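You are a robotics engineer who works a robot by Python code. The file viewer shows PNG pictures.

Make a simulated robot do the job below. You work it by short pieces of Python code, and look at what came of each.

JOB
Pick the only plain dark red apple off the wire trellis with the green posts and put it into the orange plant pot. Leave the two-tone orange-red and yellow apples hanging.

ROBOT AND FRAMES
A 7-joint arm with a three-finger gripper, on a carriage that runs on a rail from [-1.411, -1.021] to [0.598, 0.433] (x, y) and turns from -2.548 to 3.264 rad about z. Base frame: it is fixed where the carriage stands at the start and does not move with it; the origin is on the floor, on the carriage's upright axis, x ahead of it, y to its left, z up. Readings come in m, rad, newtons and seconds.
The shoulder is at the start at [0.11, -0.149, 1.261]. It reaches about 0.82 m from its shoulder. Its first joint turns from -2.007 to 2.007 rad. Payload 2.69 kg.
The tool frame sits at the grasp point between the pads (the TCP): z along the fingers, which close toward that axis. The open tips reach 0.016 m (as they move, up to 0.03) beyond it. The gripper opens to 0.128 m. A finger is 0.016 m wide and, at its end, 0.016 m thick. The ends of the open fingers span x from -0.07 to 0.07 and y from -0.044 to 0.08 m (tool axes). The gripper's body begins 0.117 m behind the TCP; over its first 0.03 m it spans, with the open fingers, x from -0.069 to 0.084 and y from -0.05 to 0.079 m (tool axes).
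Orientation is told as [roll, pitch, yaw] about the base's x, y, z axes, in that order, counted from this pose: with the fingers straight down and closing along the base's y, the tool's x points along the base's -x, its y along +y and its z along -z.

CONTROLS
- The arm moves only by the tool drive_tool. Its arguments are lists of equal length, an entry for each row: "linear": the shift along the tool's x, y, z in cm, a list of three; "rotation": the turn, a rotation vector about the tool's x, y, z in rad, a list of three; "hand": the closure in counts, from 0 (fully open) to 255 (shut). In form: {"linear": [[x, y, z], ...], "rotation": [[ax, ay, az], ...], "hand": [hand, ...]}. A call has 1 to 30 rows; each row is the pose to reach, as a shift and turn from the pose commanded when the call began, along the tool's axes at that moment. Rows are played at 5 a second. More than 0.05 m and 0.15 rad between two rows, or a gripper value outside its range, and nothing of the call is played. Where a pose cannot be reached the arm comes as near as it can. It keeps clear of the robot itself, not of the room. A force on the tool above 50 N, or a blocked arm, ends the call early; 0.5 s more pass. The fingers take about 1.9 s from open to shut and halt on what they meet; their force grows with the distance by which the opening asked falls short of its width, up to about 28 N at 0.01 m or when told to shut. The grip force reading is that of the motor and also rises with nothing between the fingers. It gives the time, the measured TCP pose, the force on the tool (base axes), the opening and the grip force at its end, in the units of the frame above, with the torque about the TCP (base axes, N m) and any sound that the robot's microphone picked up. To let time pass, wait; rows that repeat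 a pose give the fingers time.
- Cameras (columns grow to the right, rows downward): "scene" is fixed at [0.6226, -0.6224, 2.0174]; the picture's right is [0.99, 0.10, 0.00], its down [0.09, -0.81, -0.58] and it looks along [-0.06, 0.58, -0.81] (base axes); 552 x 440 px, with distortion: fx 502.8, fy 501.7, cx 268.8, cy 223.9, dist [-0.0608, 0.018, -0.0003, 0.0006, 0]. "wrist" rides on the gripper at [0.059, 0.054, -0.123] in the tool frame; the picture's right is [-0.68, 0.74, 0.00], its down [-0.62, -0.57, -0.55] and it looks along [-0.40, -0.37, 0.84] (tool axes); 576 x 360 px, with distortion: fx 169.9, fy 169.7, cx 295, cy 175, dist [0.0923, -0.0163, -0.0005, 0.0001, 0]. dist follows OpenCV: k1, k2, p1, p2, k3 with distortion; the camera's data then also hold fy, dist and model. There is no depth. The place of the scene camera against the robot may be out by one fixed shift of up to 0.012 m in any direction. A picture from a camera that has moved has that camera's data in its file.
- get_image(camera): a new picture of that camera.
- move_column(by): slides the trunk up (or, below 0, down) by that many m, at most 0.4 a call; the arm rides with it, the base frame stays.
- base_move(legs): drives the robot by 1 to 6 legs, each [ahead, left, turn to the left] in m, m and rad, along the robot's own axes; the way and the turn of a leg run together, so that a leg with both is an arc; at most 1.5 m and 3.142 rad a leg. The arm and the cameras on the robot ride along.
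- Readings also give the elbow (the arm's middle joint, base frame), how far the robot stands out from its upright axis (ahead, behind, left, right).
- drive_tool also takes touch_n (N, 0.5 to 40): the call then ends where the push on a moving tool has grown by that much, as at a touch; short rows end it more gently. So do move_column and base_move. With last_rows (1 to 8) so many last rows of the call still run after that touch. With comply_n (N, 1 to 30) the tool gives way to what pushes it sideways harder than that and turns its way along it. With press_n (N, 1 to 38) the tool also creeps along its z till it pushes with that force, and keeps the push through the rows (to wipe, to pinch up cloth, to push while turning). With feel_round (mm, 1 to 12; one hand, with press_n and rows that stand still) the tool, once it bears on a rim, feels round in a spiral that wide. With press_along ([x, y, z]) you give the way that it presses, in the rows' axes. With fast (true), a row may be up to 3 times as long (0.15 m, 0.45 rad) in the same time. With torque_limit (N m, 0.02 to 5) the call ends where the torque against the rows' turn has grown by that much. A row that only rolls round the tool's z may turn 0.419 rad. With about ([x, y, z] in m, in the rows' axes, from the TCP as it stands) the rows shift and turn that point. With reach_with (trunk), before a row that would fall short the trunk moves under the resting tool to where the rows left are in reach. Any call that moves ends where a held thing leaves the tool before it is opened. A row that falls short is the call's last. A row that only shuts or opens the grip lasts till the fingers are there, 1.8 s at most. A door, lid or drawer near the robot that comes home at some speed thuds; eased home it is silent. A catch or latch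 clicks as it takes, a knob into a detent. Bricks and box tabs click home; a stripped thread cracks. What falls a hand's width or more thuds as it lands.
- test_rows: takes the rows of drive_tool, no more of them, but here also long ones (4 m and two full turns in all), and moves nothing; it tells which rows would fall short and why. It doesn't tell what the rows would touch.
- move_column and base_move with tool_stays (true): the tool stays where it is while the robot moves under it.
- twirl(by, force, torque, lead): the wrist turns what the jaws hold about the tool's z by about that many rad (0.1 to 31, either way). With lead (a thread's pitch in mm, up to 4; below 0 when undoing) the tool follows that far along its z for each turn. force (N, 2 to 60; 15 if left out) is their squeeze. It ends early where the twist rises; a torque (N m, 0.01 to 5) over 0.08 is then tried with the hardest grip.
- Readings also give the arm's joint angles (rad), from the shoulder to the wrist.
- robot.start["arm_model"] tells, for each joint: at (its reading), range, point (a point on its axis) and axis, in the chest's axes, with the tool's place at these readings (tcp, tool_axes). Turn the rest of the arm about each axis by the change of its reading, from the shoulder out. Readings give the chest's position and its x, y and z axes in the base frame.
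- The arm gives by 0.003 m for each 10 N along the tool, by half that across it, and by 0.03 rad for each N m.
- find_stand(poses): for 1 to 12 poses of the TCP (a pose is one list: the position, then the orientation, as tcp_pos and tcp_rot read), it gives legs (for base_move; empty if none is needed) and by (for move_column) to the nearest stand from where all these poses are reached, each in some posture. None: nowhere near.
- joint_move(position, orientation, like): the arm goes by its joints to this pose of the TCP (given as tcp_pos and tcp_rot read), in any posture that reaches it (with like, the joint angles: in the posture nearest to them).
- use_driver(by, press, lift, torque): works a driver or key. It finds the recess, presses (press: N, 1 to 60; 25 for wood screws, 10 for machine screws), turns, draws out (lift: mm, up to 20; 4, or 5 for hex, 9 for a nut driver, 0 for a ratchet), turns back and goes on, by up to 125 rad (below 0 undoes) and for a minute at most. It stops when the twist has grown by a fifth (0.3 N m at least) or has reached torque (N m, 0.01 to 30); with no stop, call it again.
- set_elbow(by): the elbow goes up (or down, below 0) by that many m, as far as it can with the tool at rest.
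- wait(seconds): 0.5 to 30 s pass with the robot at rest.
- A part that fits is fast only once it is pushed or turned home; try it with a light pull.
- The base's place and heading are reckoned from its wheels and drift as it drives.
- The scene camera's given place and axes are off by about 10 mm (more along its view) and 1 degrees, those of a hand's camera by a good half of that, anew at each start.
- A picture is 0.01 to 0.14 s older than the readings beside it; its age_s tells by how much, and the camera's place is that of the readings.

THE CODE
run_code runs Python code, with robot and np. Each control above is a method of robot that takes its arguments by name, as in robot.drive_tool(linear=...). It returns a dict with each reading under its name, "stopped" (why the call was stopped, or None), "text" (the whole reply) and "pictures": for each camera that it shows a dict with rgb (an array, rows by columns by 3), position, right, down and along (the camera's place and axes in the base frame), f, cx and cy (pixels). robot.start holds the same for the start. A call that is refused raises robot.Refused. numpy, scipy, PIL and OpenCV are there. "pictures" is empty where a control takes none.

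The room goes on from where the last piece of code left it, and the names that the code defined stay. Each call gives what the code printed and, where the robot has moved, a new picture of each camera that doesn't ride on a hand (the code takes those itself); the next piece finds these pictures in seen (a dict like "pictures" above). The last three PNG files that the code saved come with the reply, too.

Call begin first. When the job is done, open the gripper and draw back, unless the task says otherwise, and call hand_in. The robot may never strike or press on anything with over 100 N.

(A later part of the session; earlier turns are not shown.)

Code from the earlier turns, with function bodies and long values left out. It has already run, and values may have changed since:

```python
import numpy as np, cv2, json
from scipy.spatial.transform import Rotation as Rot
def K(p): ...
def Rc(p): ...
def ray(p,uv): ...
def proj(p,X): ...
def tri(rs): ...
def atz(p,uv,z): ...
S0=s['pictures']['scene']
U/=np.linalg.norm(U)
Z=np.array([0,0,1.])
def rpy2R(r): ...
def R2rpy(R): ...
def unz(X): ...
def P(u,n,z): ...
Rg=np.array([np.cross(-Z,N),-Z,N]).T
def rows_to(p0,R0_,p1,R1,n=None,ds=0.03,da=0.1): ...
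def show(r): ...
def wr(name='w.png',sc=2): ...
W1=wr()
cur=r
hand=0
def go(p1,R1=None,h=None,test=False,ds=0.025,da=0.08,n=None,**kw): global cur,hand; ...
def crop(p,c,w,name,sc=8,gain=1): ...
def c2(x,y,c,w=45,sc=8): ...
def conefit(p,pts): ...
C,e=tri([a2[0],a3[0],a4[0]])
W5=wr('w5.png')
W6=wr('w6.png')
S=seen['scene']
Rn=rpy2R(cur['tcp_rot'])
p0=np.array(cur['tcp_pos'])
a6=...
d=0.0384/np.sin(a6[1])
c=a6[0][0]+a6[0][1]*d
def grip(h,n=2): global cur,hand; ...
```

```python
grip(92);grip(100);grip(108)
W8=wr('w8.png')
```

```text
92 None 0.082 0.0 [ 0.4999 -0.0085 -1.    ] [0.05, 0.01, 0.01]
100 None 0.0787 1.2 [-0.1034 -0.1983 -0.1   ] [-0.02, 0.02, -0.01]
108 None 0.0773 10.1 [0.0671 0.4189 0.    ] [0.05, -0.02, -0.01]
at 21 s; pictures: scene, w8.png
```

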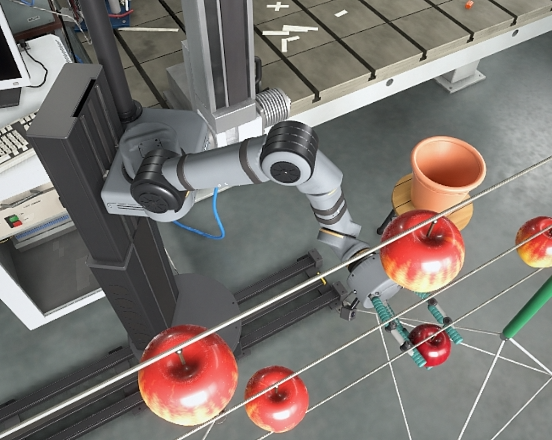

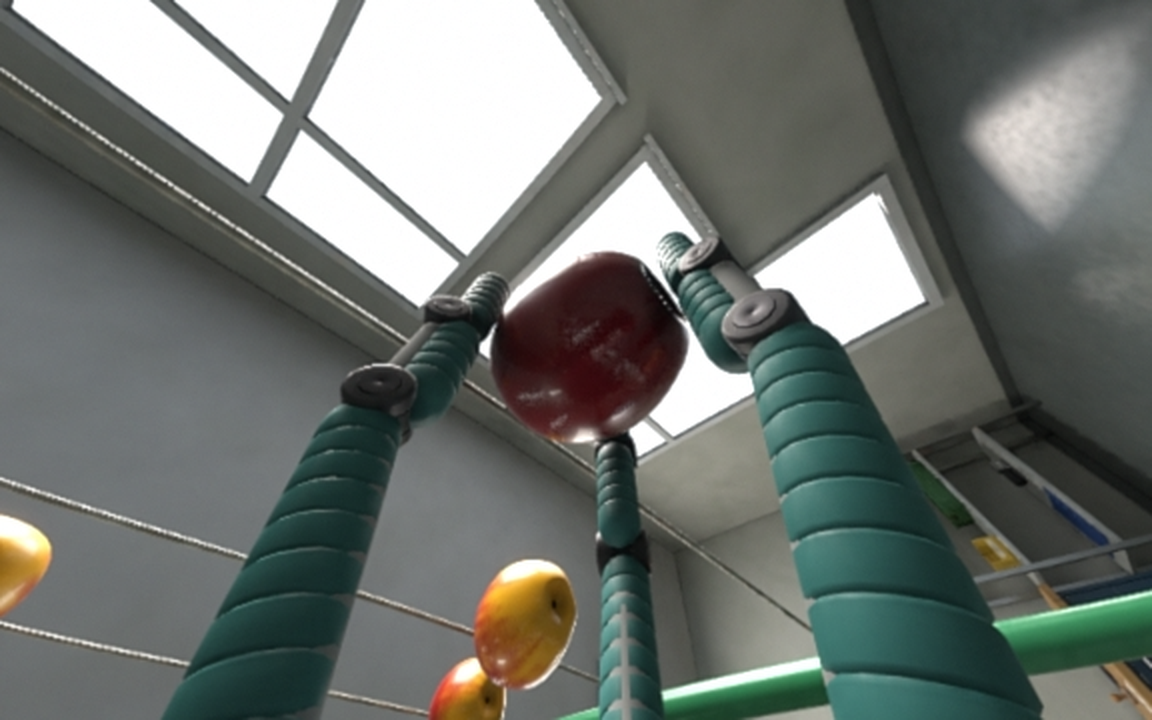

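```python
grip(117,3)
pg=np.array(cur['tcp_pos']);Rgr=rpy2R(cur['tcp_rot']);stem=P(0.5505,0.707,1.228)
def tilt(a,pull=0):
    Q=Rot.from_rotvec(U*a).as_matrix()
    v=Q@(pg-stem)
    return stem+v+pull*v/np.linalg.norm(v),Q@Rgr
print(unz(tilt(0.5)[0]),unz(tilt(0.5)[1][:,2]))
go(*tilt(0.6),test=True)
for a in (0.15,0.3):
    go(*tilt(a),da=0.05,touch_n=10);print(unz(cur['force']))
    if cur['stopped']:break
W9=wr('w9.png')
```

```text
117 None 0.0768 26.0 [ 0.4999 -0.0085  0.3   ] [-0.02, -0.03, 0.01]
[0.5501 0.6868 1.1848] [-0.0025  0.8772 -0.4801]
every row is in reach
{'stopped': None, 'time': 28.2, 'tcp_pos': [0.8569, -0.2463, 1.1787], 'tcp_rot': [-1.419, -0.003, 0.626], 'force': [-0.4, -0.3, 0.1], 'moment': [0.0, 0.01, -0.01], 'grip_width': 0.0768, 'finger_force': 26.5, 'joint angles': [1.068, -0.977, 0.827, 1.922, -2.595, 1.386, 0.864], 'elbow': [0.573, -0.0118, 1.4225], 'robot x, y, heading': [0.2035, 0.1465, -0.002], 'chest position': [0.203, 0.1476, 1.2528]} unz [0.5498 0.7019 1.1787]
[-0.4999  0.0085  0.1   ]
{'stopped': None, 'time': 29.4, 'tcp_pos': [0.8545, -0.2417, 1.1813], 'tcp_rot': [-1.271, 0.003, 0.622], 'force': [0.6, 0.6, -0.4], 'moment': [0.01, -0.02, 0.01], 'grip_width': 0.0768, 'finger_force': 26.2, 'joint angles': [1.019, -0.915, 0.698, 1.937, -2.402, 1.138, 0.803], 'elbow': [0.5556, -0.0078, 1.4514], 'robot x, y, heading': [0.2035, 0.1465, -0.002], 'chest position': [0.2034, 0.1476, 1.2528]} unz [0.5505 0.6968 1.1813]
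[ 0.8378 -0.1343 -0.4   ]
at 30 s; pictures: scene, w9.png
```

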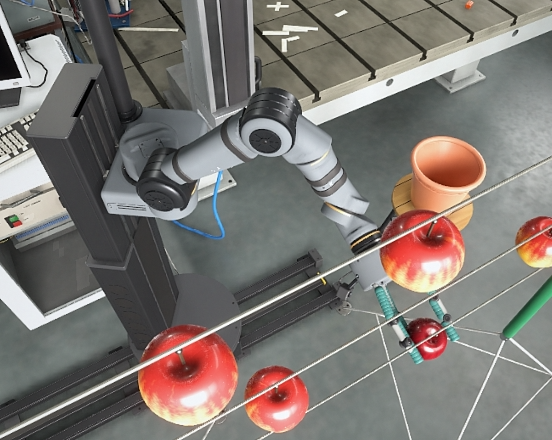

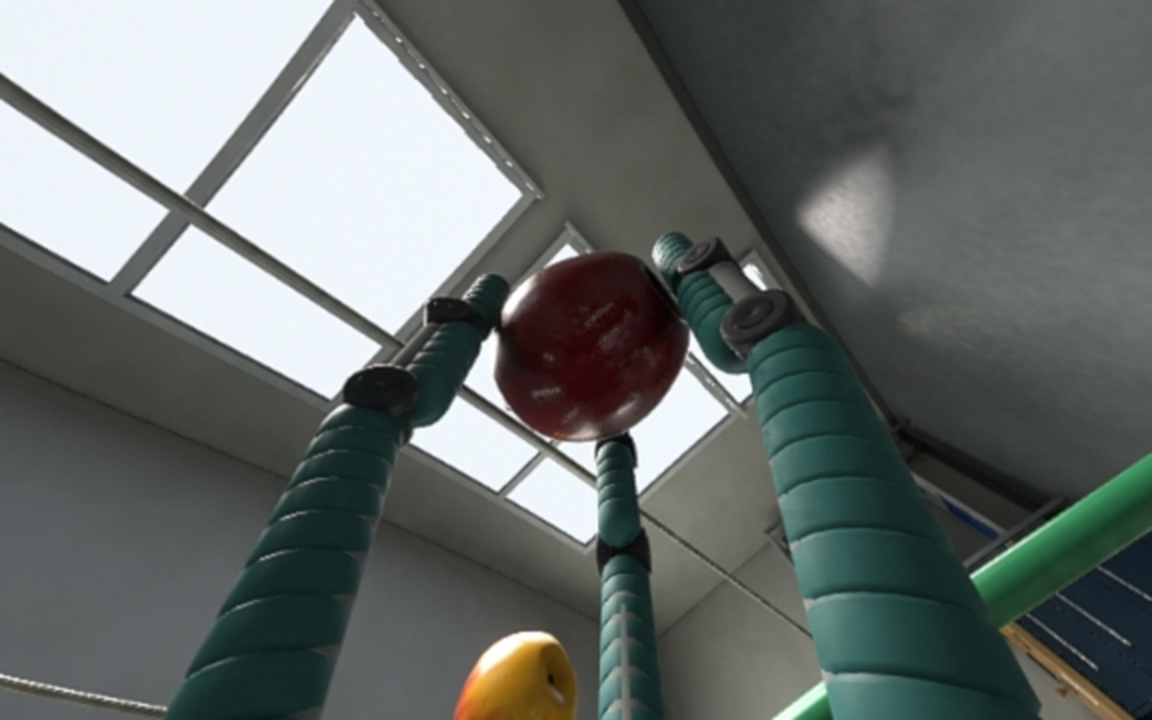

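```python
for a,pl in ((0.45,0),(0.6,0),(0.6,0.005),(0.6,0.010)):
    go(*tilt(a,pl),da=0.05,ds=0.003 if pl else 0.02,touch_n=10);print(unz(cur['force']))
    if cur['stopped']:break
r=robot.wait(seconds=1);print(r['text'])
W9=wr('w9.png')
```

```text
{'stopped': None, 'time': 32.7, 'tcp_pos': [0.8488, -0.2353, 1.1854], 'tcp_rot': [-1.118, -0.005, 0.621], 'force': [0.6, 0.2, -0.2], 'moment': [-0.03, 0.01, 0.01], 'grip_width': 0.0768, 'finger_force': 25.9, 'joint angles': [0.963, -0.822, 0.581, 1.93, -2.166, 0.894, 0.679], 'elbow': [0.5391, -0.006, 1.4734], 'robot x, y, heading': [0.2035, 0.1465, -0.002], 'chest position': [0.2032, 0.1477, 1.2528]} unz [0.5497 0.6883 1.1854]
[ 0.6033  0.1898 -0.2   ]
{'stopped': None, 'time': 33.8, 'tcp_pos': [0.8464, -0.2303, 1.1856], 'tcp_rot': [-0.973, 0.004, 0.629], 'force': [-0.6, -0.3, -0.2], 'moment': [-0.03, -0.02, 0.04], 'grip_width': 0.0768, 'finger_force': 26.1, 'joint angles': [0.873, -0.672, 0.497, 1.894, -1.861, 0.695, 0.426], 'elbow': [0.5325, -0.0089, 1.4909], 'robot x, y, heading': [0.2035, 0.1465, -0.002], 'chest position': [0.2031, 0.1473, 1.2528]} unz [0.5506 0.6828 1.1856]
[-0.6619 -0.1088 -0.2   ]
{'stopped': None, 'time': 34.8, 'tcp_pos': [0.845, -0.2286, 1.1835], 'tcp_rot': [-0.969, 0.0, 0.62], 'force': [0.6, 0.3, -1.2], 'moment': [0.01, 0.02, 0.0], 'grip_width': 0.0768, 'finger_force': 26.0, 'joint angles': [0.869, -0.674, 0.499, 1.899, -1.854, 0.7, 0.433], 'elbow': [0.5312, -0.0049, 1.49], 'robot x, y, heading': [0.2035, 0.1465, -0.002], 'chest position': [0.2034, 0.1476, 1.2528]} unz [0.5505 0.6806 1.1835]
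[ 0.6619  0.1088 -1.2   ]
{'stopped': None, 'time': 35.6, 'tcp_pos': [0.8429, -0.2261, 1.1782], 'tcp_rot': [-0.969, 0.0, 0.62], 'force': [0.9, -0.2, 0.7], 'moment': [-0.01, 0.0, 0.0], 'grip_width': 0.0768, 'finger_force': 25.8, 'joint angles': [0.88, -0.693, 0.508, 1.911, -1.88, 0.709, 0.466], 'elbow': [0.5331, -0.0043, 1.4916], 'robot x, y, heading': [0.2035, 0.1465, -0.002], 'chest position': [0.2033, 0.1475, 1.2528]} unz [0.5503 0.6774 1.1782]
[0.6118 0.6897 0.7   ]
time: 36.6
tcp_pos: [0.8425, -0.2258, 1.1773]
tcp_rot: [-0.969, 0.0, 0.62]
force: [0.0, 0.4, -0.7]
mean force: [0.05, 0.11, -0.5]
moment: [0.03, -0.04, 0.03]
grip_width: 0.0768
finger_force: 26.0
joint angles: [0.88, -0.693, 0.506, 1.911, -1.878, 0.71, 0.466]
elbow: [0.5331, -0.0043, 1.4916]
trunk travel left (down, up): [-0.871, 0.119]
robot x, y, heading: [0.2035, 0.1465, -0.002]
stands out: [0.701, 1.857, 0.506, 1.391]
chest position: [0.2033, 0.1476, 1.2528]
chest axes: [[1.0, 0.0, 0.0], [0.0, 1.0, 0.0], [0.0, 0.0, 1.0]]
at 37 s; pictures: scene, w9.png
```

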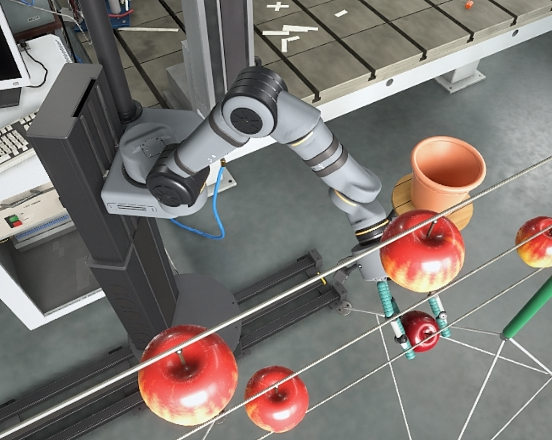

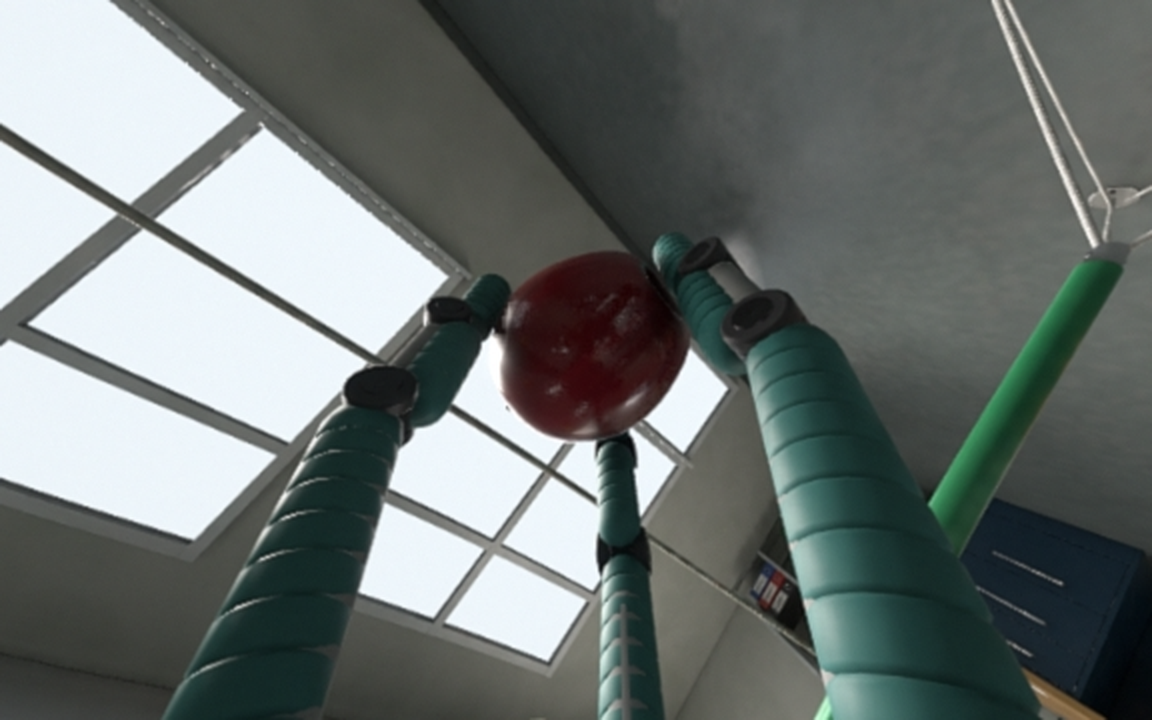

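```python
for a,pl in ((0.6,0.02),(0.6,0.035)):
    go(*tilt(a,pl),da=0.05,ds=0.003,touch_n=10);print(unz(cur['force']))
    if cur['stopped']:break
r=robot.wait(seconds=1);print(r['text'])
W9=wr('w9.png')
```

```text
{'stopped': None, 'time': 39.9, 'tcp_pos': [0.8399, -0.2222, 1.1702], 'tcp_rot': [-0.968, -0.002, 0.629], 'force': [0.4, 1.0, -0.5], 'moment': [-0.02, 0.01, 0.01], 'grip_width': 0.0768, 'finger_force': 25.7, 'joint angles': [0.904, -0.73, 0.518, 1.937, -1.93, 0.719, 0.525], 'elbow': [0.5293, -0.0074, 1.4831], 'robot x, y, heading': [0.2035, 0.1465, -0.002], 'chest position': [0.2034, 0.1477, 1.2528]} unz [0.5501 0.6724 1.1702]
[ 0.9103 -0.5756 -0.5   ]
{'stopped': None, 'time': 41.5, 'tcp_pos': [0.8337, -0.2162, 1.1554], 'tcp_rot': [-0.978, 0.003, 0.629], 'force': [-0.4, -0.2, -0.6], 'moment': [0.01, -0.01, 0.01], 'grip_width': 0.0768, 'finger_force': 26.2, 'joint angles': [0.93, -0.785, 0.545, 1.97, -2.004, 0.763, 0.613], 'elbow': [0.5338, -0.0049, 1.4811], 'robot x, y, heading': [0.2035, 0.1465, -0.002], 'chest position': [0.2033, 0.1477, 1.2528]} unz [0.5486 0.6639 1.1554]
[-0.4413 -0.0725 -0.6   ]
time: 42.5
tcp_pos: [0.8337, -0.2163, 1.1553]
tcp_rot: [-0.975, 0.005, 0.628]
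force: [-1.0, -0.3, -1.0]
mean force: [0.15, -0.18, -0.72]
moment: [-0.01, 0.03, 0.0]
grip_width: 0.0768
finger_force: 26.0
joint angles: [0.93, -0.784, 0.545, 1.97, -2.0, 0.761, 0.611]
elbow: [0.5338, -0.0049, 1.4811]
trunk travel left (down, up): [-0.871, 0.119]
robot x, y, heading: [0.2035, 0.1465, -0.002]
stands out: [0.692, 1.857, 0.506, 1.391]
chest position: [0.2033, 0.1476, 1.2528]
chest axes: [[1.0, 0.0, 0.0], [0.0, 1.0, 0.0], [0.0, 0.0, 1.0]]
at 43 s; pictures: scene, w9.png
```

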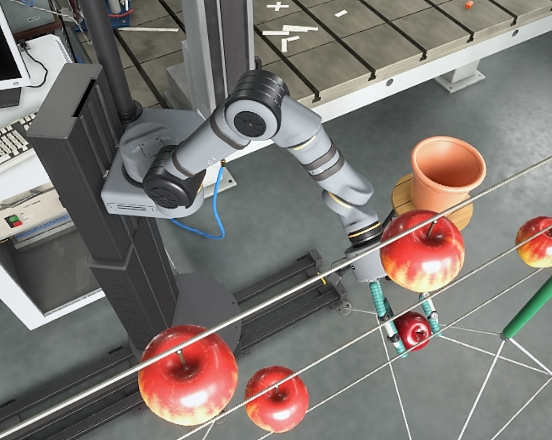

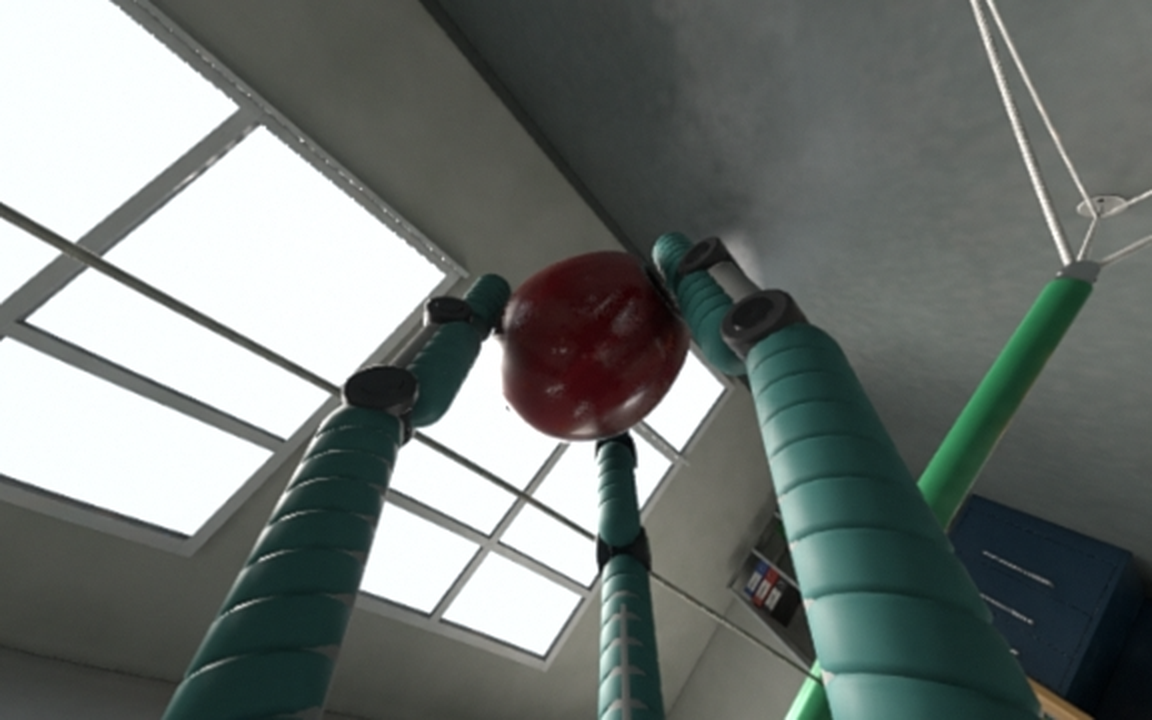

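```python
Rd=Rot.from_rotvec(U*np.pi/2).as_matrix()@Rg
go(P(0.55,0.55,1.15),touch_n=8,ds=0.02)
t=go(P(0.66,0.36,1.15),Rd,test=True)
if 'every row' in t['text']:
    go(P(0.66,0.36,1.15),Rd,ds=0.02,da=0.06)
W10=wr('w10.png')
```

```text
{'stopped': None, 'time': 49.6, 'tcp_pos': [0.767, -0.1223, 1.1518], 'tcp_rot': [-0.978, 0.004, 0.621], 'force': [-0.2, 0.7, 0.5], 'moment': [-0.01, 0.02, -0.03], 'grip_width': 0.0766, 'finger_force': 26.2, 'joint angles': [0.89, -1.037, 0.4, 2.307, -1.976, 0.983, 0.778], 'elbow': [0.5057, 0.05, 1.5029], 'robot x, y, heading': [0.2035, 0.1465, -0.002], 'chest position': [0.2032, 0.1477, 1.2528]} unz [0.5496 0.5488 1.1518]
every row is in reach
{'stopped': None, 'time': 53.6, 'tcp_pos': [0.7476, 0.0957, 1.1489], 'tcp_rot': [0.004, -0.002, 0.628], 'force': [-0.5, 0.1, -0.5], 'moment': [-0.01, 0.03, 0.03], 'grip_width': 0.0766, 'finger_force': 26.2, 'joint angles': [0.564, -0.648, 0.349, 1.724, -0.344, 1.257, -0.895], 'elbow': [0.528, 0.0754, 1.5145], 'robot x, y, heading': [0.2035, 0.1465, -0.002], 'chest position': [0.2036, 0.1478, 1.2528]} unz [0.6617 0.3608 1.1489]
at 54 s; pictures: scene, w10.png
```

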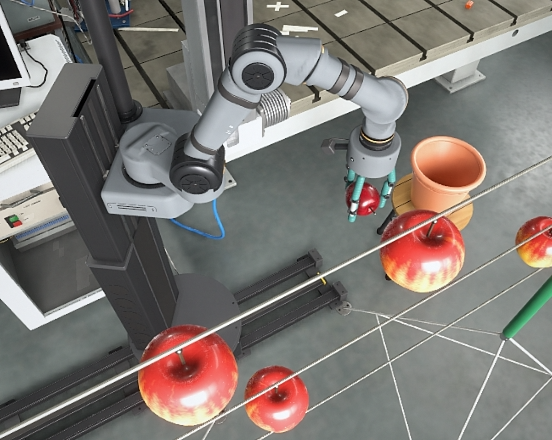

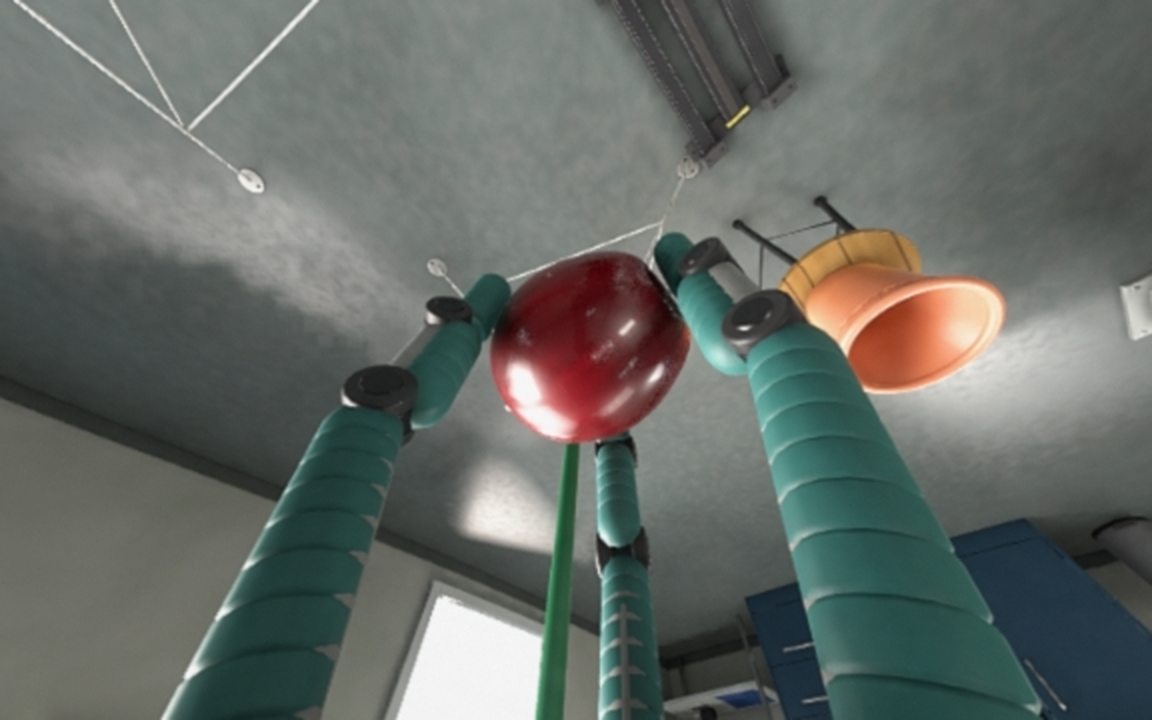

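```python
from scipy.optimize import least_squares
def fitc(obs,x0):
    def f(x):
        out=[]
        for p,pts in obs:
            for q in pts:
                o,d=ray(p,q);X=o+d*(x[2]-o[2])/d[2];out.append(np.linalg.norm(X[:2]-x[:2])-x[3])
        return out
    r=least_squares(f,x0);return r.x,np.std(r.fun)
def sc(pts,k): return [((x+.5)/k-.5,(y+.5)/k-.5) for x,y in pts]
oS=(S0,sc([(1027,392),(1045,358),(1100,339),(1160,352),(1200,385),(1216,420),(1200,460),(1150,475),(1090,463),(1045,432)],2.5))
o10=(W10,sc([(1005,305),(985,282),(950,277),(900,290),(860,320),(880,393),(930,384),(980,352)],2))
x,e=fitc([oS,o10],[1.1,0.6,0.8,0.12]);print(x,e,unz(x[:3]))
o1=(W1,sc([(1077,120),(1085,70),(1110,30),(1100,145),(1140,146)],2))
x,e=fitc([oS,o10,o1],[1.1,0.6,0.8,0.12]);print(x,e,unz(x[:3]))
pot=x
print(robot.find_stand(poses=[[float(v) for v in [x[0],x[1],z]+list(R2rpy(Rd))] for z in (1.1,0.9,0.7)])['text'])
```

```text
[1.1684 0.7627 0.6018 0.146 ] 0.006287951891244565 [1.3937 0.0672 0.6018]
[1.1686 0.7644 0.6014 0.146 ] 0.007000767140907102 [1.3948 0.066  0.6014]
legs: [[0.3922, 0.2832, 0.0], [0.0, 0.0, 1.047]]
by: -0.1
at 56 s; pictures: scene
```

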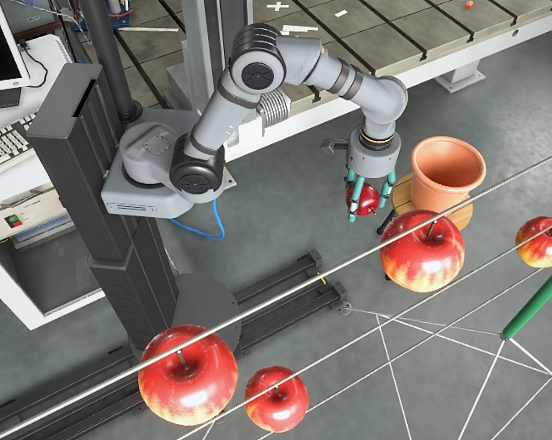

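```python
cur=robot.base_move(legs=[[0,0,0.6285]]);show(cur)
if not cur['stopped']:
    cur=robot.base_move(legs=[[0.35,0,0]]);show(cur)
print(cur['text'])
W11=wr('w11.png')
```

```text
{'stopped': None, 'time': 66.0, 'tcp_pos': [0.6718, 0.4269, 1.1513], 'tcp_rot': [0.002, -0.001, 1.26], 'force': [-0.8, -0.1, -0.6], 'moment': [0.03, -0.02, -0.01], 'grip_width': 0.0762, 'finger_force': 25.6, 'joint angles': [0.562, -0.649, 0.349, 1.724, -0.346, 1.257, -0.892], 'elbow': [0.5072, 0.2789, 1.5124], 'robot x, y, heading': [0.2037, 0.1486, 0.627], 'chest position': [0.203, 0.148, 1.2528]} unz [0.7945 0.048  1.1513]
{'stopped': None, 'time': 79.1, 'tcp_pos': [0.9586, 0.6305, 1.1502], 'tcp_rot': [0.004, -0.001, 1.26], 'force': [-0.8, -0.2, -0.8], 'moment': [0.01, 0.03, -0.01], 'grip_width': 0.0762, 'finger_force': 25.5, 'joint angles': [0.564, -0.649, 0.349, 1.724, -0.344, 1.257, -0.894], 'elbow': [0.7912, 0.4864, 1.5111], 'robot x, y, heading': [0.4902, 0.3566, 0.634], 'chest position': [0.4889, 0.353, 1.2529]} unz [1.1462 0.0513 1.1502]
time: 79.1
tcp_pos: [0.9586, 0.6305, 1.1502]
tcp_rot: [0.004, -0.001, 1.26]
force: [-0.8, -0.2, -0.8]
moment: [0.01, 0.03, -0.01]
grip_width: 0.0762
finger_force: 25.5
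joint angles: [0.564, -0.649, 0.349, 1.724, -0.344, 1.257, -0.894]
elbow: [0.7912, 0.4864, 1.5111]
trunk travel left (down, up): [-0.871, 0.119]
robot x, y, heading: [0.4902, 0.3566, 0.634]
stands out: [0.614, 2.555, 0.231, 0.218]
chest position: [0.4889, 0.353, 1.2529]
chest axes: [[0.8068, 0.5908, -0.0007], [-0.5908, 0.8068, 0.0], [0.0006, 0.0004, 1.0]]
at 79 s; pictures: scene, w11.png
```

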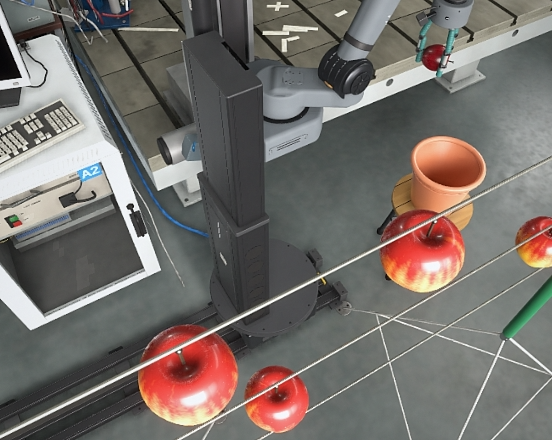

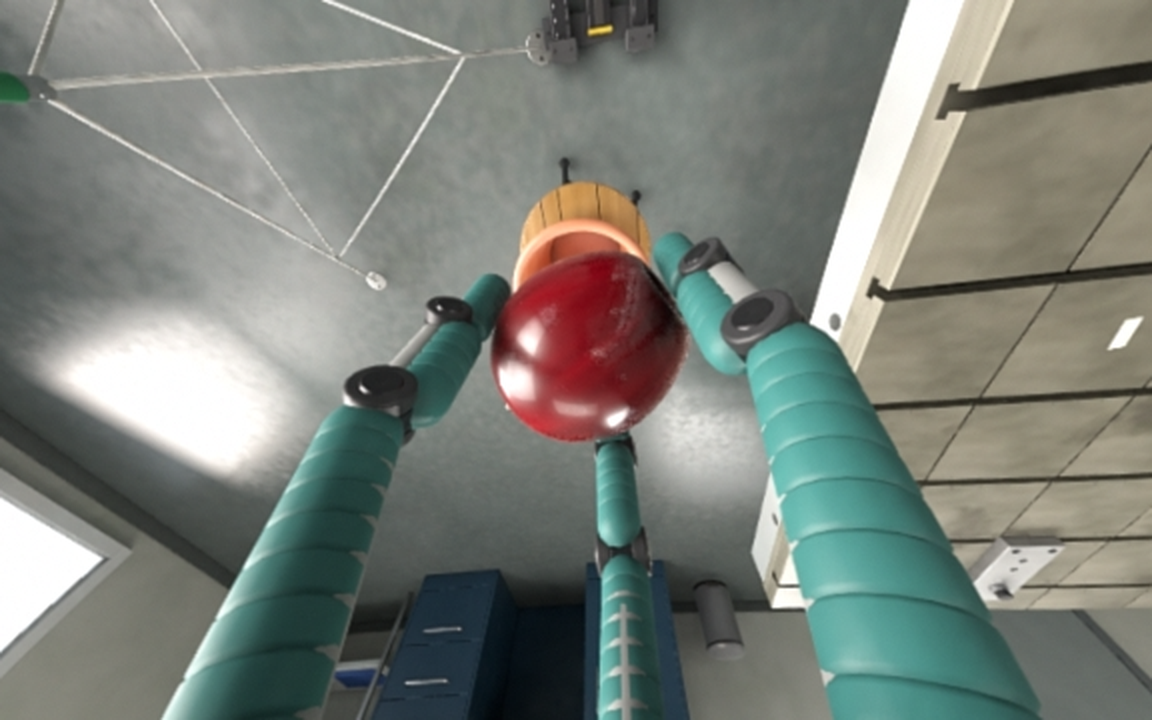

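```python
cur=robot.base_move(legs=[[0.115,0,0]]);show(cur)
if not cur['stopped']:
    cur=robot.move_column(by=-0.3);show(cur)
W12=wr('w12.png')
```

```text
{'stopped': None, 'time': 86.0, 'tcp_pos': [1.0512, 0.6988, 1.1501], 'tcp_rot': [0.002, -0.003, 1.26], 'force': [0.8, -0.5, -0.5], 'moment': [0.02, -0.01, 0.0], 'grip_width': 0.0762, 'finger_force': 25.2, 'joint angles': [0.564, -0.649, 0.349, 1.726, -0.344, 1.255, -0.892], 'elbow': [0.8848, 0.5532, 1.5112], 'robot x, y, heading': [0.5843, 0.4165, 0.636], 'chest position': [0.5813, 0.419, 1.2538]} unz [1.2613 0.0502 1.1501]
{'stopped': None, 'time': 90.2, 'tcp_pos': [1.0517, 0.6994, 0.8516], 'tcp_rot': [0.004, -0.001, 1.26], 'force': [-0.2, 0.6, 0.3], 'moment': [-0.02, 0.01, 0.03], 'grip_width': 0.0762, 'finger_force': 25.6, 'joint angles': [0.565, -0.651, 0.349, 1.723, -0.344, 1.258, -0.894], 'elbow': [0.8839, 0.5545, 1.2093], 'robot x, y, heading': [0.5844, 0.4165, 0.636], 'chest position': [0.5819, 0.4211, 0.9546]} unz [1.262  0.05   0.8516]
at 90 s; pictures: scene, w12.png
```

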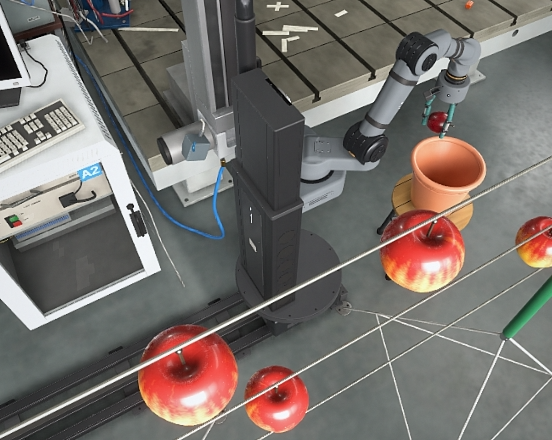

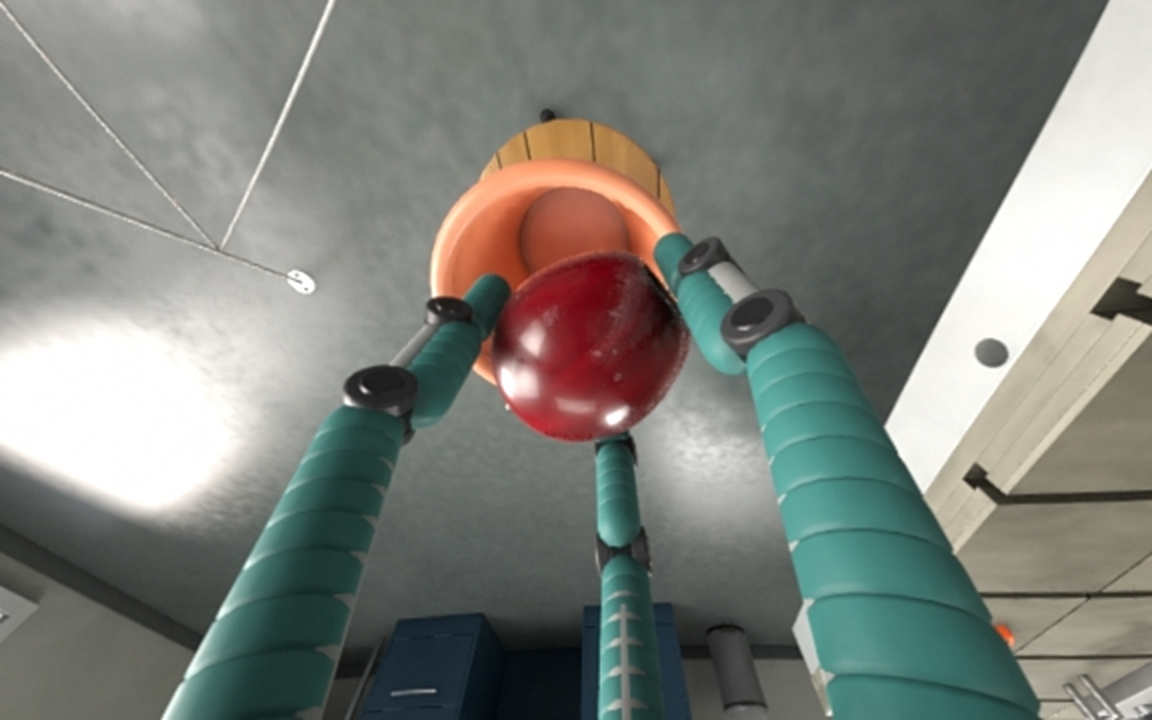

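```python
o11=(W11,sc([(514,285),(522,250),(550,226),(582,219),(620,229),(645,252)],2))
o12=(W12,sc([(431,275),(440,228),(470,188),(510,165),(555,159),(605,168),(650,195),(675,225),(478,375)],2))
x,e=fitc([o10,o11,o12],[1.1,0.6,0.8,0.12]);print(x,e,unz(x[:3]))
x,e=fitc([oS,o10,o11,o12],[1.1,0.6,0.8,0.12]);print(x,e,unz(x[:3]))
Rdn=rpy2R([0,0,1.26])
go(P(1.33,-0.07,0.80),Rdn,test=True)
```

```text
[0.9841 0.5574 0.8398 0.1012] 0.02773139851198079 [1.124  0.1254 0.8398]
[1.1433 0.7204 0.6428 0.1417] 0.006981706693248117 [1.3485 0.0867 0.6428]
every row is in reach
at 92 s; pictures: scene
```

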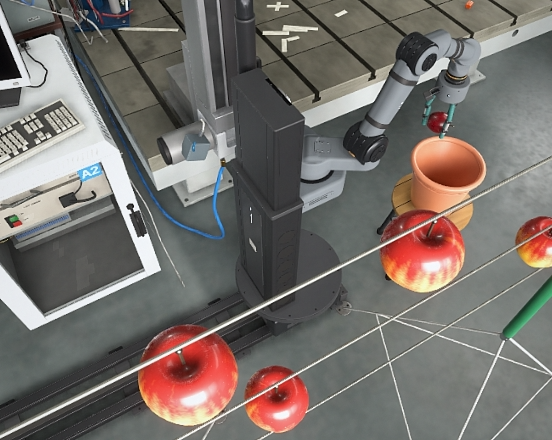

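```python
go(P(1.32,-0.09,0.85),Rdn,ds=0.02)
W13=wr('w13.png')
go(P(1.32,0.25,0.85),Rdn,ds=0.02)
W14=wr('w14.png')
```

```text
{'stopped': None, 'time': 96.5, 'tcp_pos': [1.0153, 0.8455, 0.8491], 'tcp_rot': [0.002, -0.001, 1.26], 'force': [0.5, -0.3, -1.3], 'moment': [0.02, 0.0, 0.01], 'grip_width': 0.0762, 'finger_force': 25.7, 'joint angles': [0.271, -0.586, 0.557, 1.382, -0.405, 1.422, -0.719], 'elbow': [0.8827, 0.66, 1.179], 'robot x, y, heading': [0.5843, 0.4165, 0.636], 'chest position': [0.5819, 0.4209, 0.9546]} unz [ 1.3182 -0.0897  0.8491]
{'stopped': None, 'time': 101.0, 'tcp_pos': [1.2164, 0.5722, 0.8523], 'tcp_rot': [-0.006, 0.0, 1.26], 'force': [0.3, 0.3, -0.3], 'moment': [-0.03, 0.02, 0.02], 'grip_width': 0.0762, 'finger_force': 25.4, 'joint angles': [0.632, -0.267, 0.691, 1.122, -0.471, 1.58, -1.461], 'elbow': [0.9874, 0.511, 1.153], 'robot x, y, heading': [0.5844, 0.4165, 0.636], 'chest position': [0.5817, 0.4211, 0.9546]} unz [1.3209 0.2496 0.8523]
at 101 s; pictures: scene, w13.png, w14.png
```

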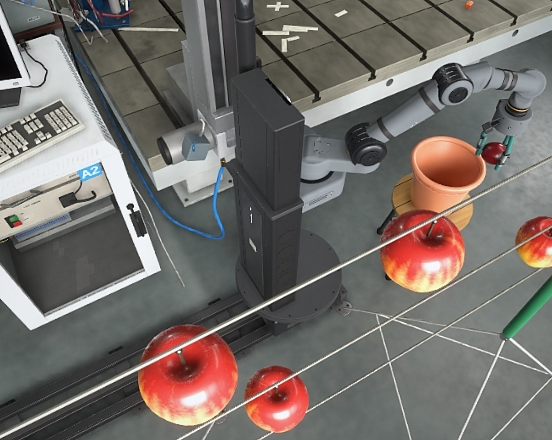

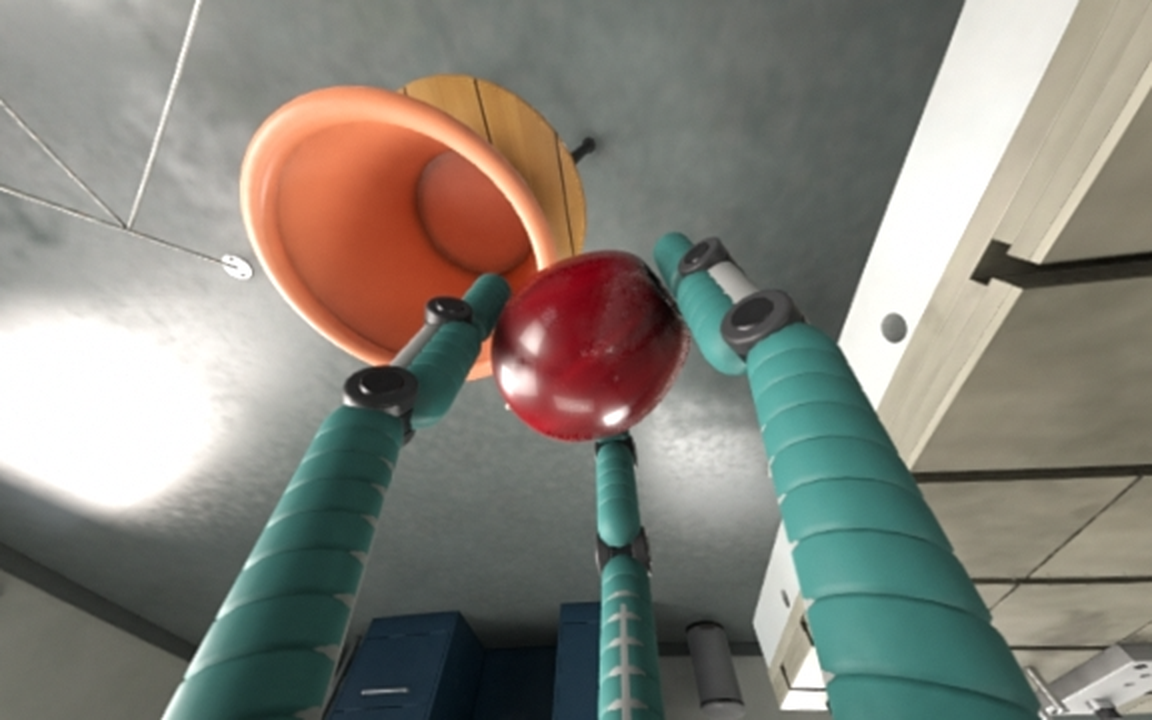

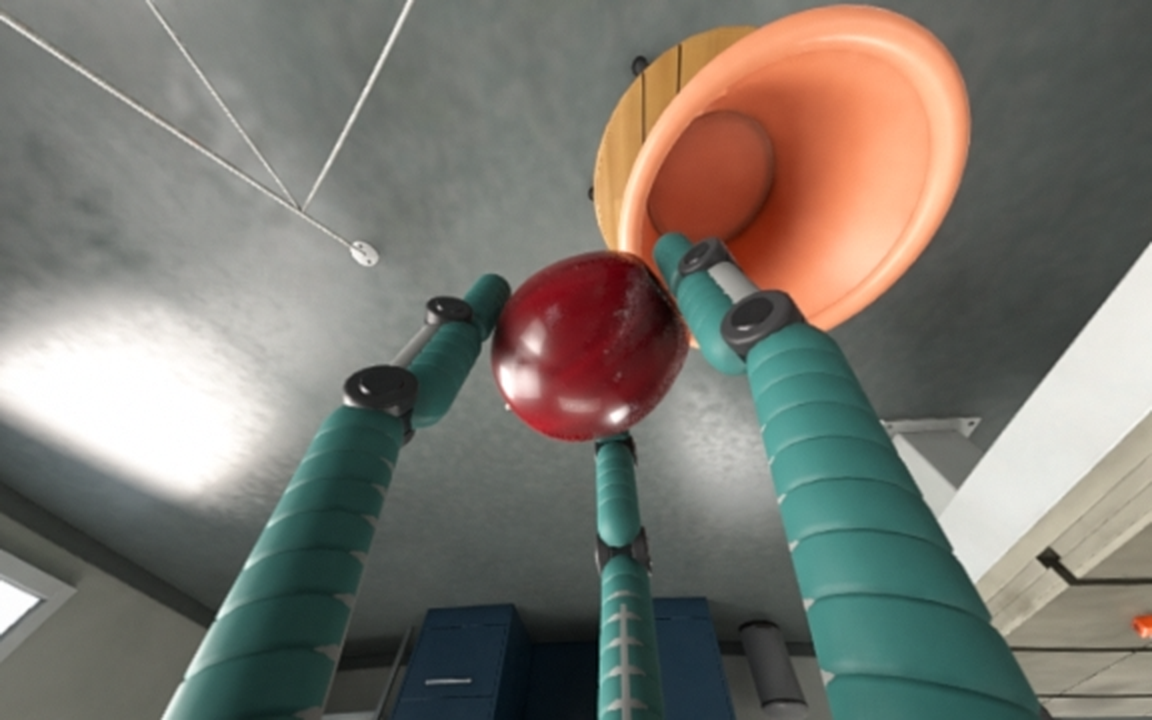

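```python
o13=(W13,sc([(240,185),(255,132),(300,96),(350,85),(420,101),(480,137),(530,190),(555,245),(255,255),(300,317),(355,357),(480,379)],2))
o14=(W14,sc([(618,235),(635,160),(690,80),(760,28),(850,4),(920,25),(960,75),(970,130),(955,195),(910,270),(850,318)],2))
rim,e=fitc([o12,o13,o14],[1.14,0.72,0.64,0.14]);print('outer',rim,e,unz(rim[:3]))
i13=(W13,sc([(276,200),(290,158),(330,130),(375,122),(430,136),(480,170),(520,218),(535,260),(290,260),(330,310),(380,345)],2))
i14=(W14,sc([(642,225),(655,172),(700,112),(760,70),(850,50),(900,68),(928,115),(930,165),(900,235),(850,288)],2))
inn,e=fitc([i13,i14],[1.14,0.72,0.64,0.12]);print('inner',inn,e,unz(inn[:3]))
f12=(W12,sc([(519,240),(530,207),(572,186),(610,202),(628,240),(527,268)],2))
f13=(W13,sc([(416,195),(425,165),(445,152),(425,235),(455,264),(490,273),(522,262)],2))
f14=(W14,sc([(648,205),(700,116),(730,110),(762,127),(775,165),(765,205),(735,237)],2))
fl,e=fitc([f12,f13,f14],[1.14,0.72,0.4,0.09]);print('floor',fl,e,unz(fl[:3]))
```

```text
outer [1.1391 0.7199 0.6416 0.1406] 0.0018649307764816477 [1.3449 0.0847 0.6416]
inner [1.135  0.7188 0.6361 0.1164] 0.0020141098730720266 [1.3408 0.0831 0.6361]
floor [1.1352 0.7191 0.4253 0.087 ] 0.0017687073556891936 [1.3412 0.083  0.4253]
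at 101 s; pictures: none, as the robot has not moved
```

```python
cam=Rdn@np.array([0.737,0.675,0]);bias=Rdn@np.array([0.003,0.002,0])
pc=np.array([1.1355,0.719,0])-bias
T=pc-0.015*cam;print(T,cam)
go(T+Z*0.88,Rdn,ds=0.02)
cur=robot.move_column(by=-0.15);show(cur)
W15=wr('w15.png')
go(T+Z*0.46,Rdn,test=True)
```

```text
[1.1513 0.7287 0.    ] [-0.868  -0.4953  0.    ]
{'stopped': None, 'time': 105.3, 'tcp_pos': [1.1509, 0.7282, 0.8795], 'tcp_rot': [0.004, 0.004, 1.258], 'force': [0.7, -1.0, -0.2], 'moment': [0.0, 0.0, -0.01], 'grip_width': 0.0762, 'finger_force': 25.3, 'joint angles': [0.393, -0.328, 0.658, 1.068, -0.518, 1.703, -1.21], 'elbow': [0.9556, 0.6013, 1.161], 'robot x, y, heading': [0.5843, 0.4165, 0.636], 'chest position': [0.5819, 0.421, 0.9546]} unz [1.3593 0.0849 0.8795]
{'stopped': None, 'time': 107.8, 'tcp_pos': [1.1522, 0.7278, 0.7293], 'tcp_rot': [0.004, 0.003, 1.258], 'force': [-0.2, 0.0, -0.2], 'moment': [-0.03, 0.03, -0.03], 'grip_width': 0.0762, 'finger_force': 25.2, 'joint angles': [0.431, -0.379, 0.667, 1.052, -0.522, 1.71, -1.203], 'elbow': [0.9566, 0.5964, 1.0066], 'robot x, y, heading': [0.5843, 0.4165, 0.636], 'chest position': [0.5813, 0.42, 0.8047]} unz [1.3601 0.0859 0.7293]
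every row is in reach
at 109 s; pictures: scene, w15.png
```

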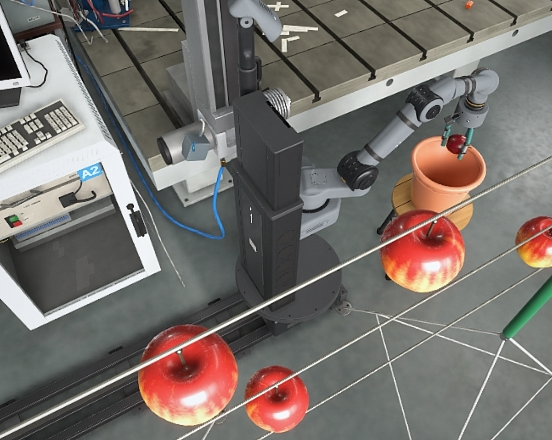

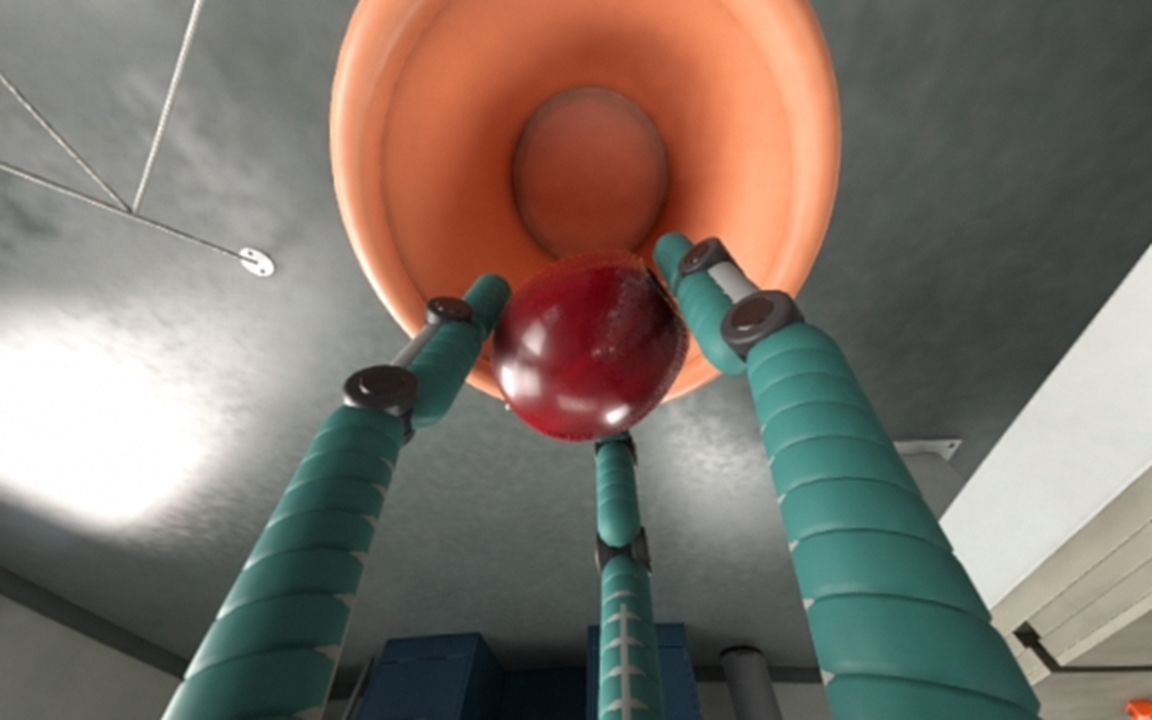

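```python
f15=(W15,sc([(512,175),(527,120),(560,93),(592,86),(635,103),(660,135),(669,180),(658,225),(530,235),(555,258)],2))
o15=(W15,sc([(357,0),(335,70),(331,140),(345,230),(385,305),(480,391),(680,398),(715,379),(805,285),(835,205),(841,130),(832,60),(810,0)],2))
fl2,e=fitc([f12,f13,f14,f15],fl);print(fl2,e)
rim2,e=fitc([o12,o13,o14,o15],rim);print(rim2,e)
go(T+Z*0.60,Rdn,ds=0.01,touch_n=3)
W16=wr('w16.png')
```

```text
[1.1351 0.7192 0.4251 0.0875] 0.001652059899001984
[1.139  0.7196 0.6418 0.1404] 0.0016167847255707682
{'stopped': None, 'time': 116.1, 'tcp_pos': [1.1527, 0.729, 0.5991], 'tcp_rot': [0.001, -0.002, 1.262], 'force': [0.5, 0.5, -1.1], 'moment': [-0.04, -0.02, 0.0], 'grip_width': 0.0762, 'finger_force': 25.1, 'joint angles': [0.52, -0.497, 0.806, 1.346, -0.314, 1.159, -0.969], 'elbow': [0.9756, 0.607, 0.9763], 'robot x, y, heading': [0.5844, 0.4165, 0.636], 'chest position': [0.5813, 0.4201, 0.8047]} unz [1.3612 0.0853 0.5991]
at 116 s; pictures: scene, w16.png
```

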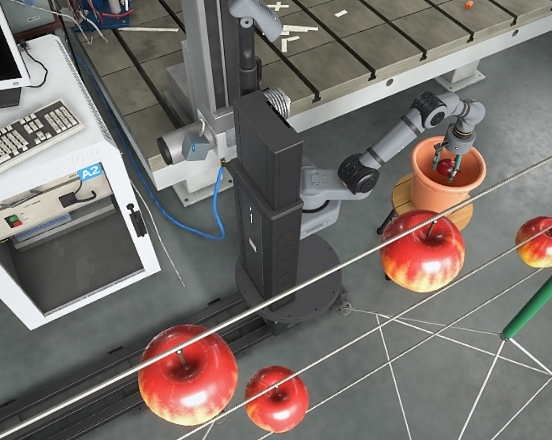

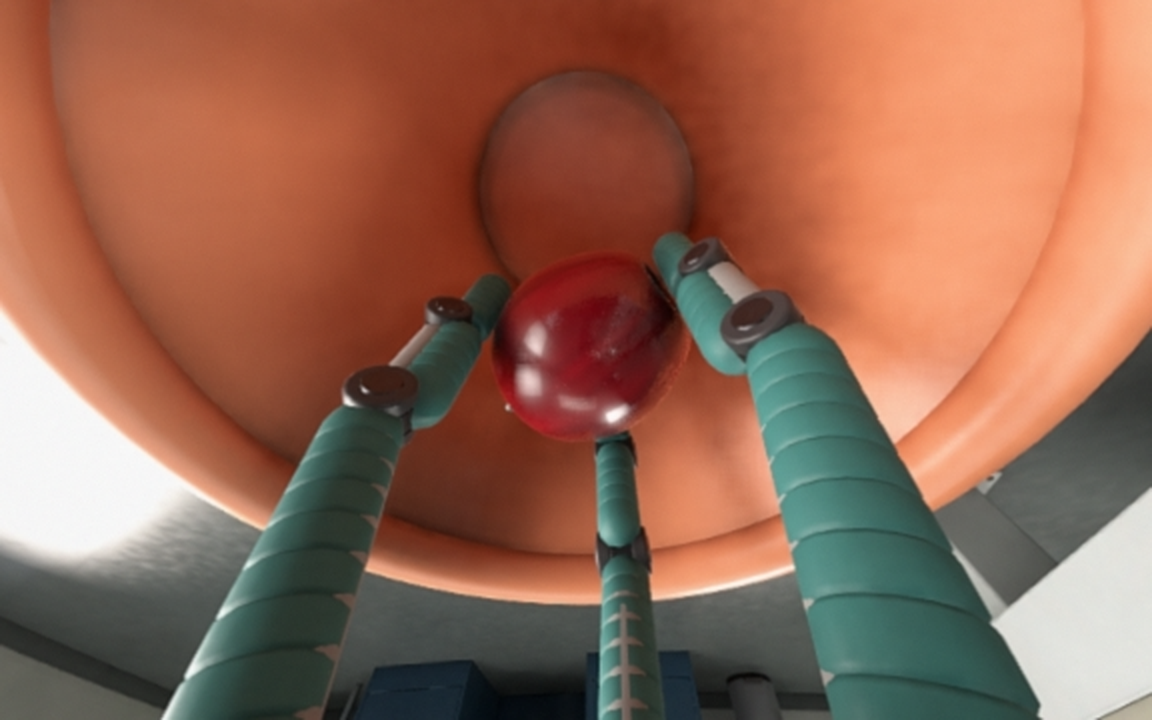

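```python
f16=(W16,sc([(480,185),(495,125),(530,86),(585,70),(640,87),(678,130),(694,185),(690,225),(490,240),(515,277)],2))
fl2,e=fitc([f12,f13,f14,f15,f16],fl);print(fl2,e)
go(T+Z*0.53,Rdn,ds=0.008,touch_n=2.5)
if not cur['stopped']: go(T+Z*0.485,Rdn,ds=0.004,touch_n=2.5)
W17=wr('w17.png')
crop(robot.get_image(camera='scene')['pictures']['scene'],(447,160),55,'cs.png')
```

```text
[1.1355 0.7189 0.4244 0.0874] 0.0016230820511527607
{'stopped': None, 'time': 121.5, 'tcp_pos': [1.1492, 0.7286, 0.5309], 'tcp_rot': [0.001, -0.004, 1.262], 'force': [-0.7, 0.3, -0.4], 'moment': [0.03, -0.01, 0.04], 'grip_width': 0.0762, 'finger_force': 25.0, 'joint angles': [0.536, -0.52, 0.941, 1.395, -0.244, 0.937, -0.895], 'elbow': [0.991, 0.6157, 0.9464], 'robot x, y, heading': [0.5843, 0.4165, 0.636], 'chest position': [0.5813, 0.42, 0.8047]} unz [1.3581 0.0835 0.5309]
{'stopped': None, 'time': 124.5, 'tcp_pos': [1.1514, 0.7289, 0.4833], 'tcp_rot': [-0.003, 0.004, 1.258], 'force': [0.1, -0.7, -0.6], 'moment': [-0.02, -0.03, 0.0], 'grip_width': 0.0762, 'finger_force': 25.0, 'joint angles': [0.524, -0.504, 1.058, 1.36, -0.23, 0.848, -0.862], 'elbow': [1.0042, 0.6243, 0.9154], 'robot x, y, heading': [0.5843, 0.4165, 0.636], 'chest position': [0.5812, 0.42, 0.8047]} unz [1.3601 0.0846 0.4833]
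at 125 s; pictures: scene, w17.png, cs.png
```

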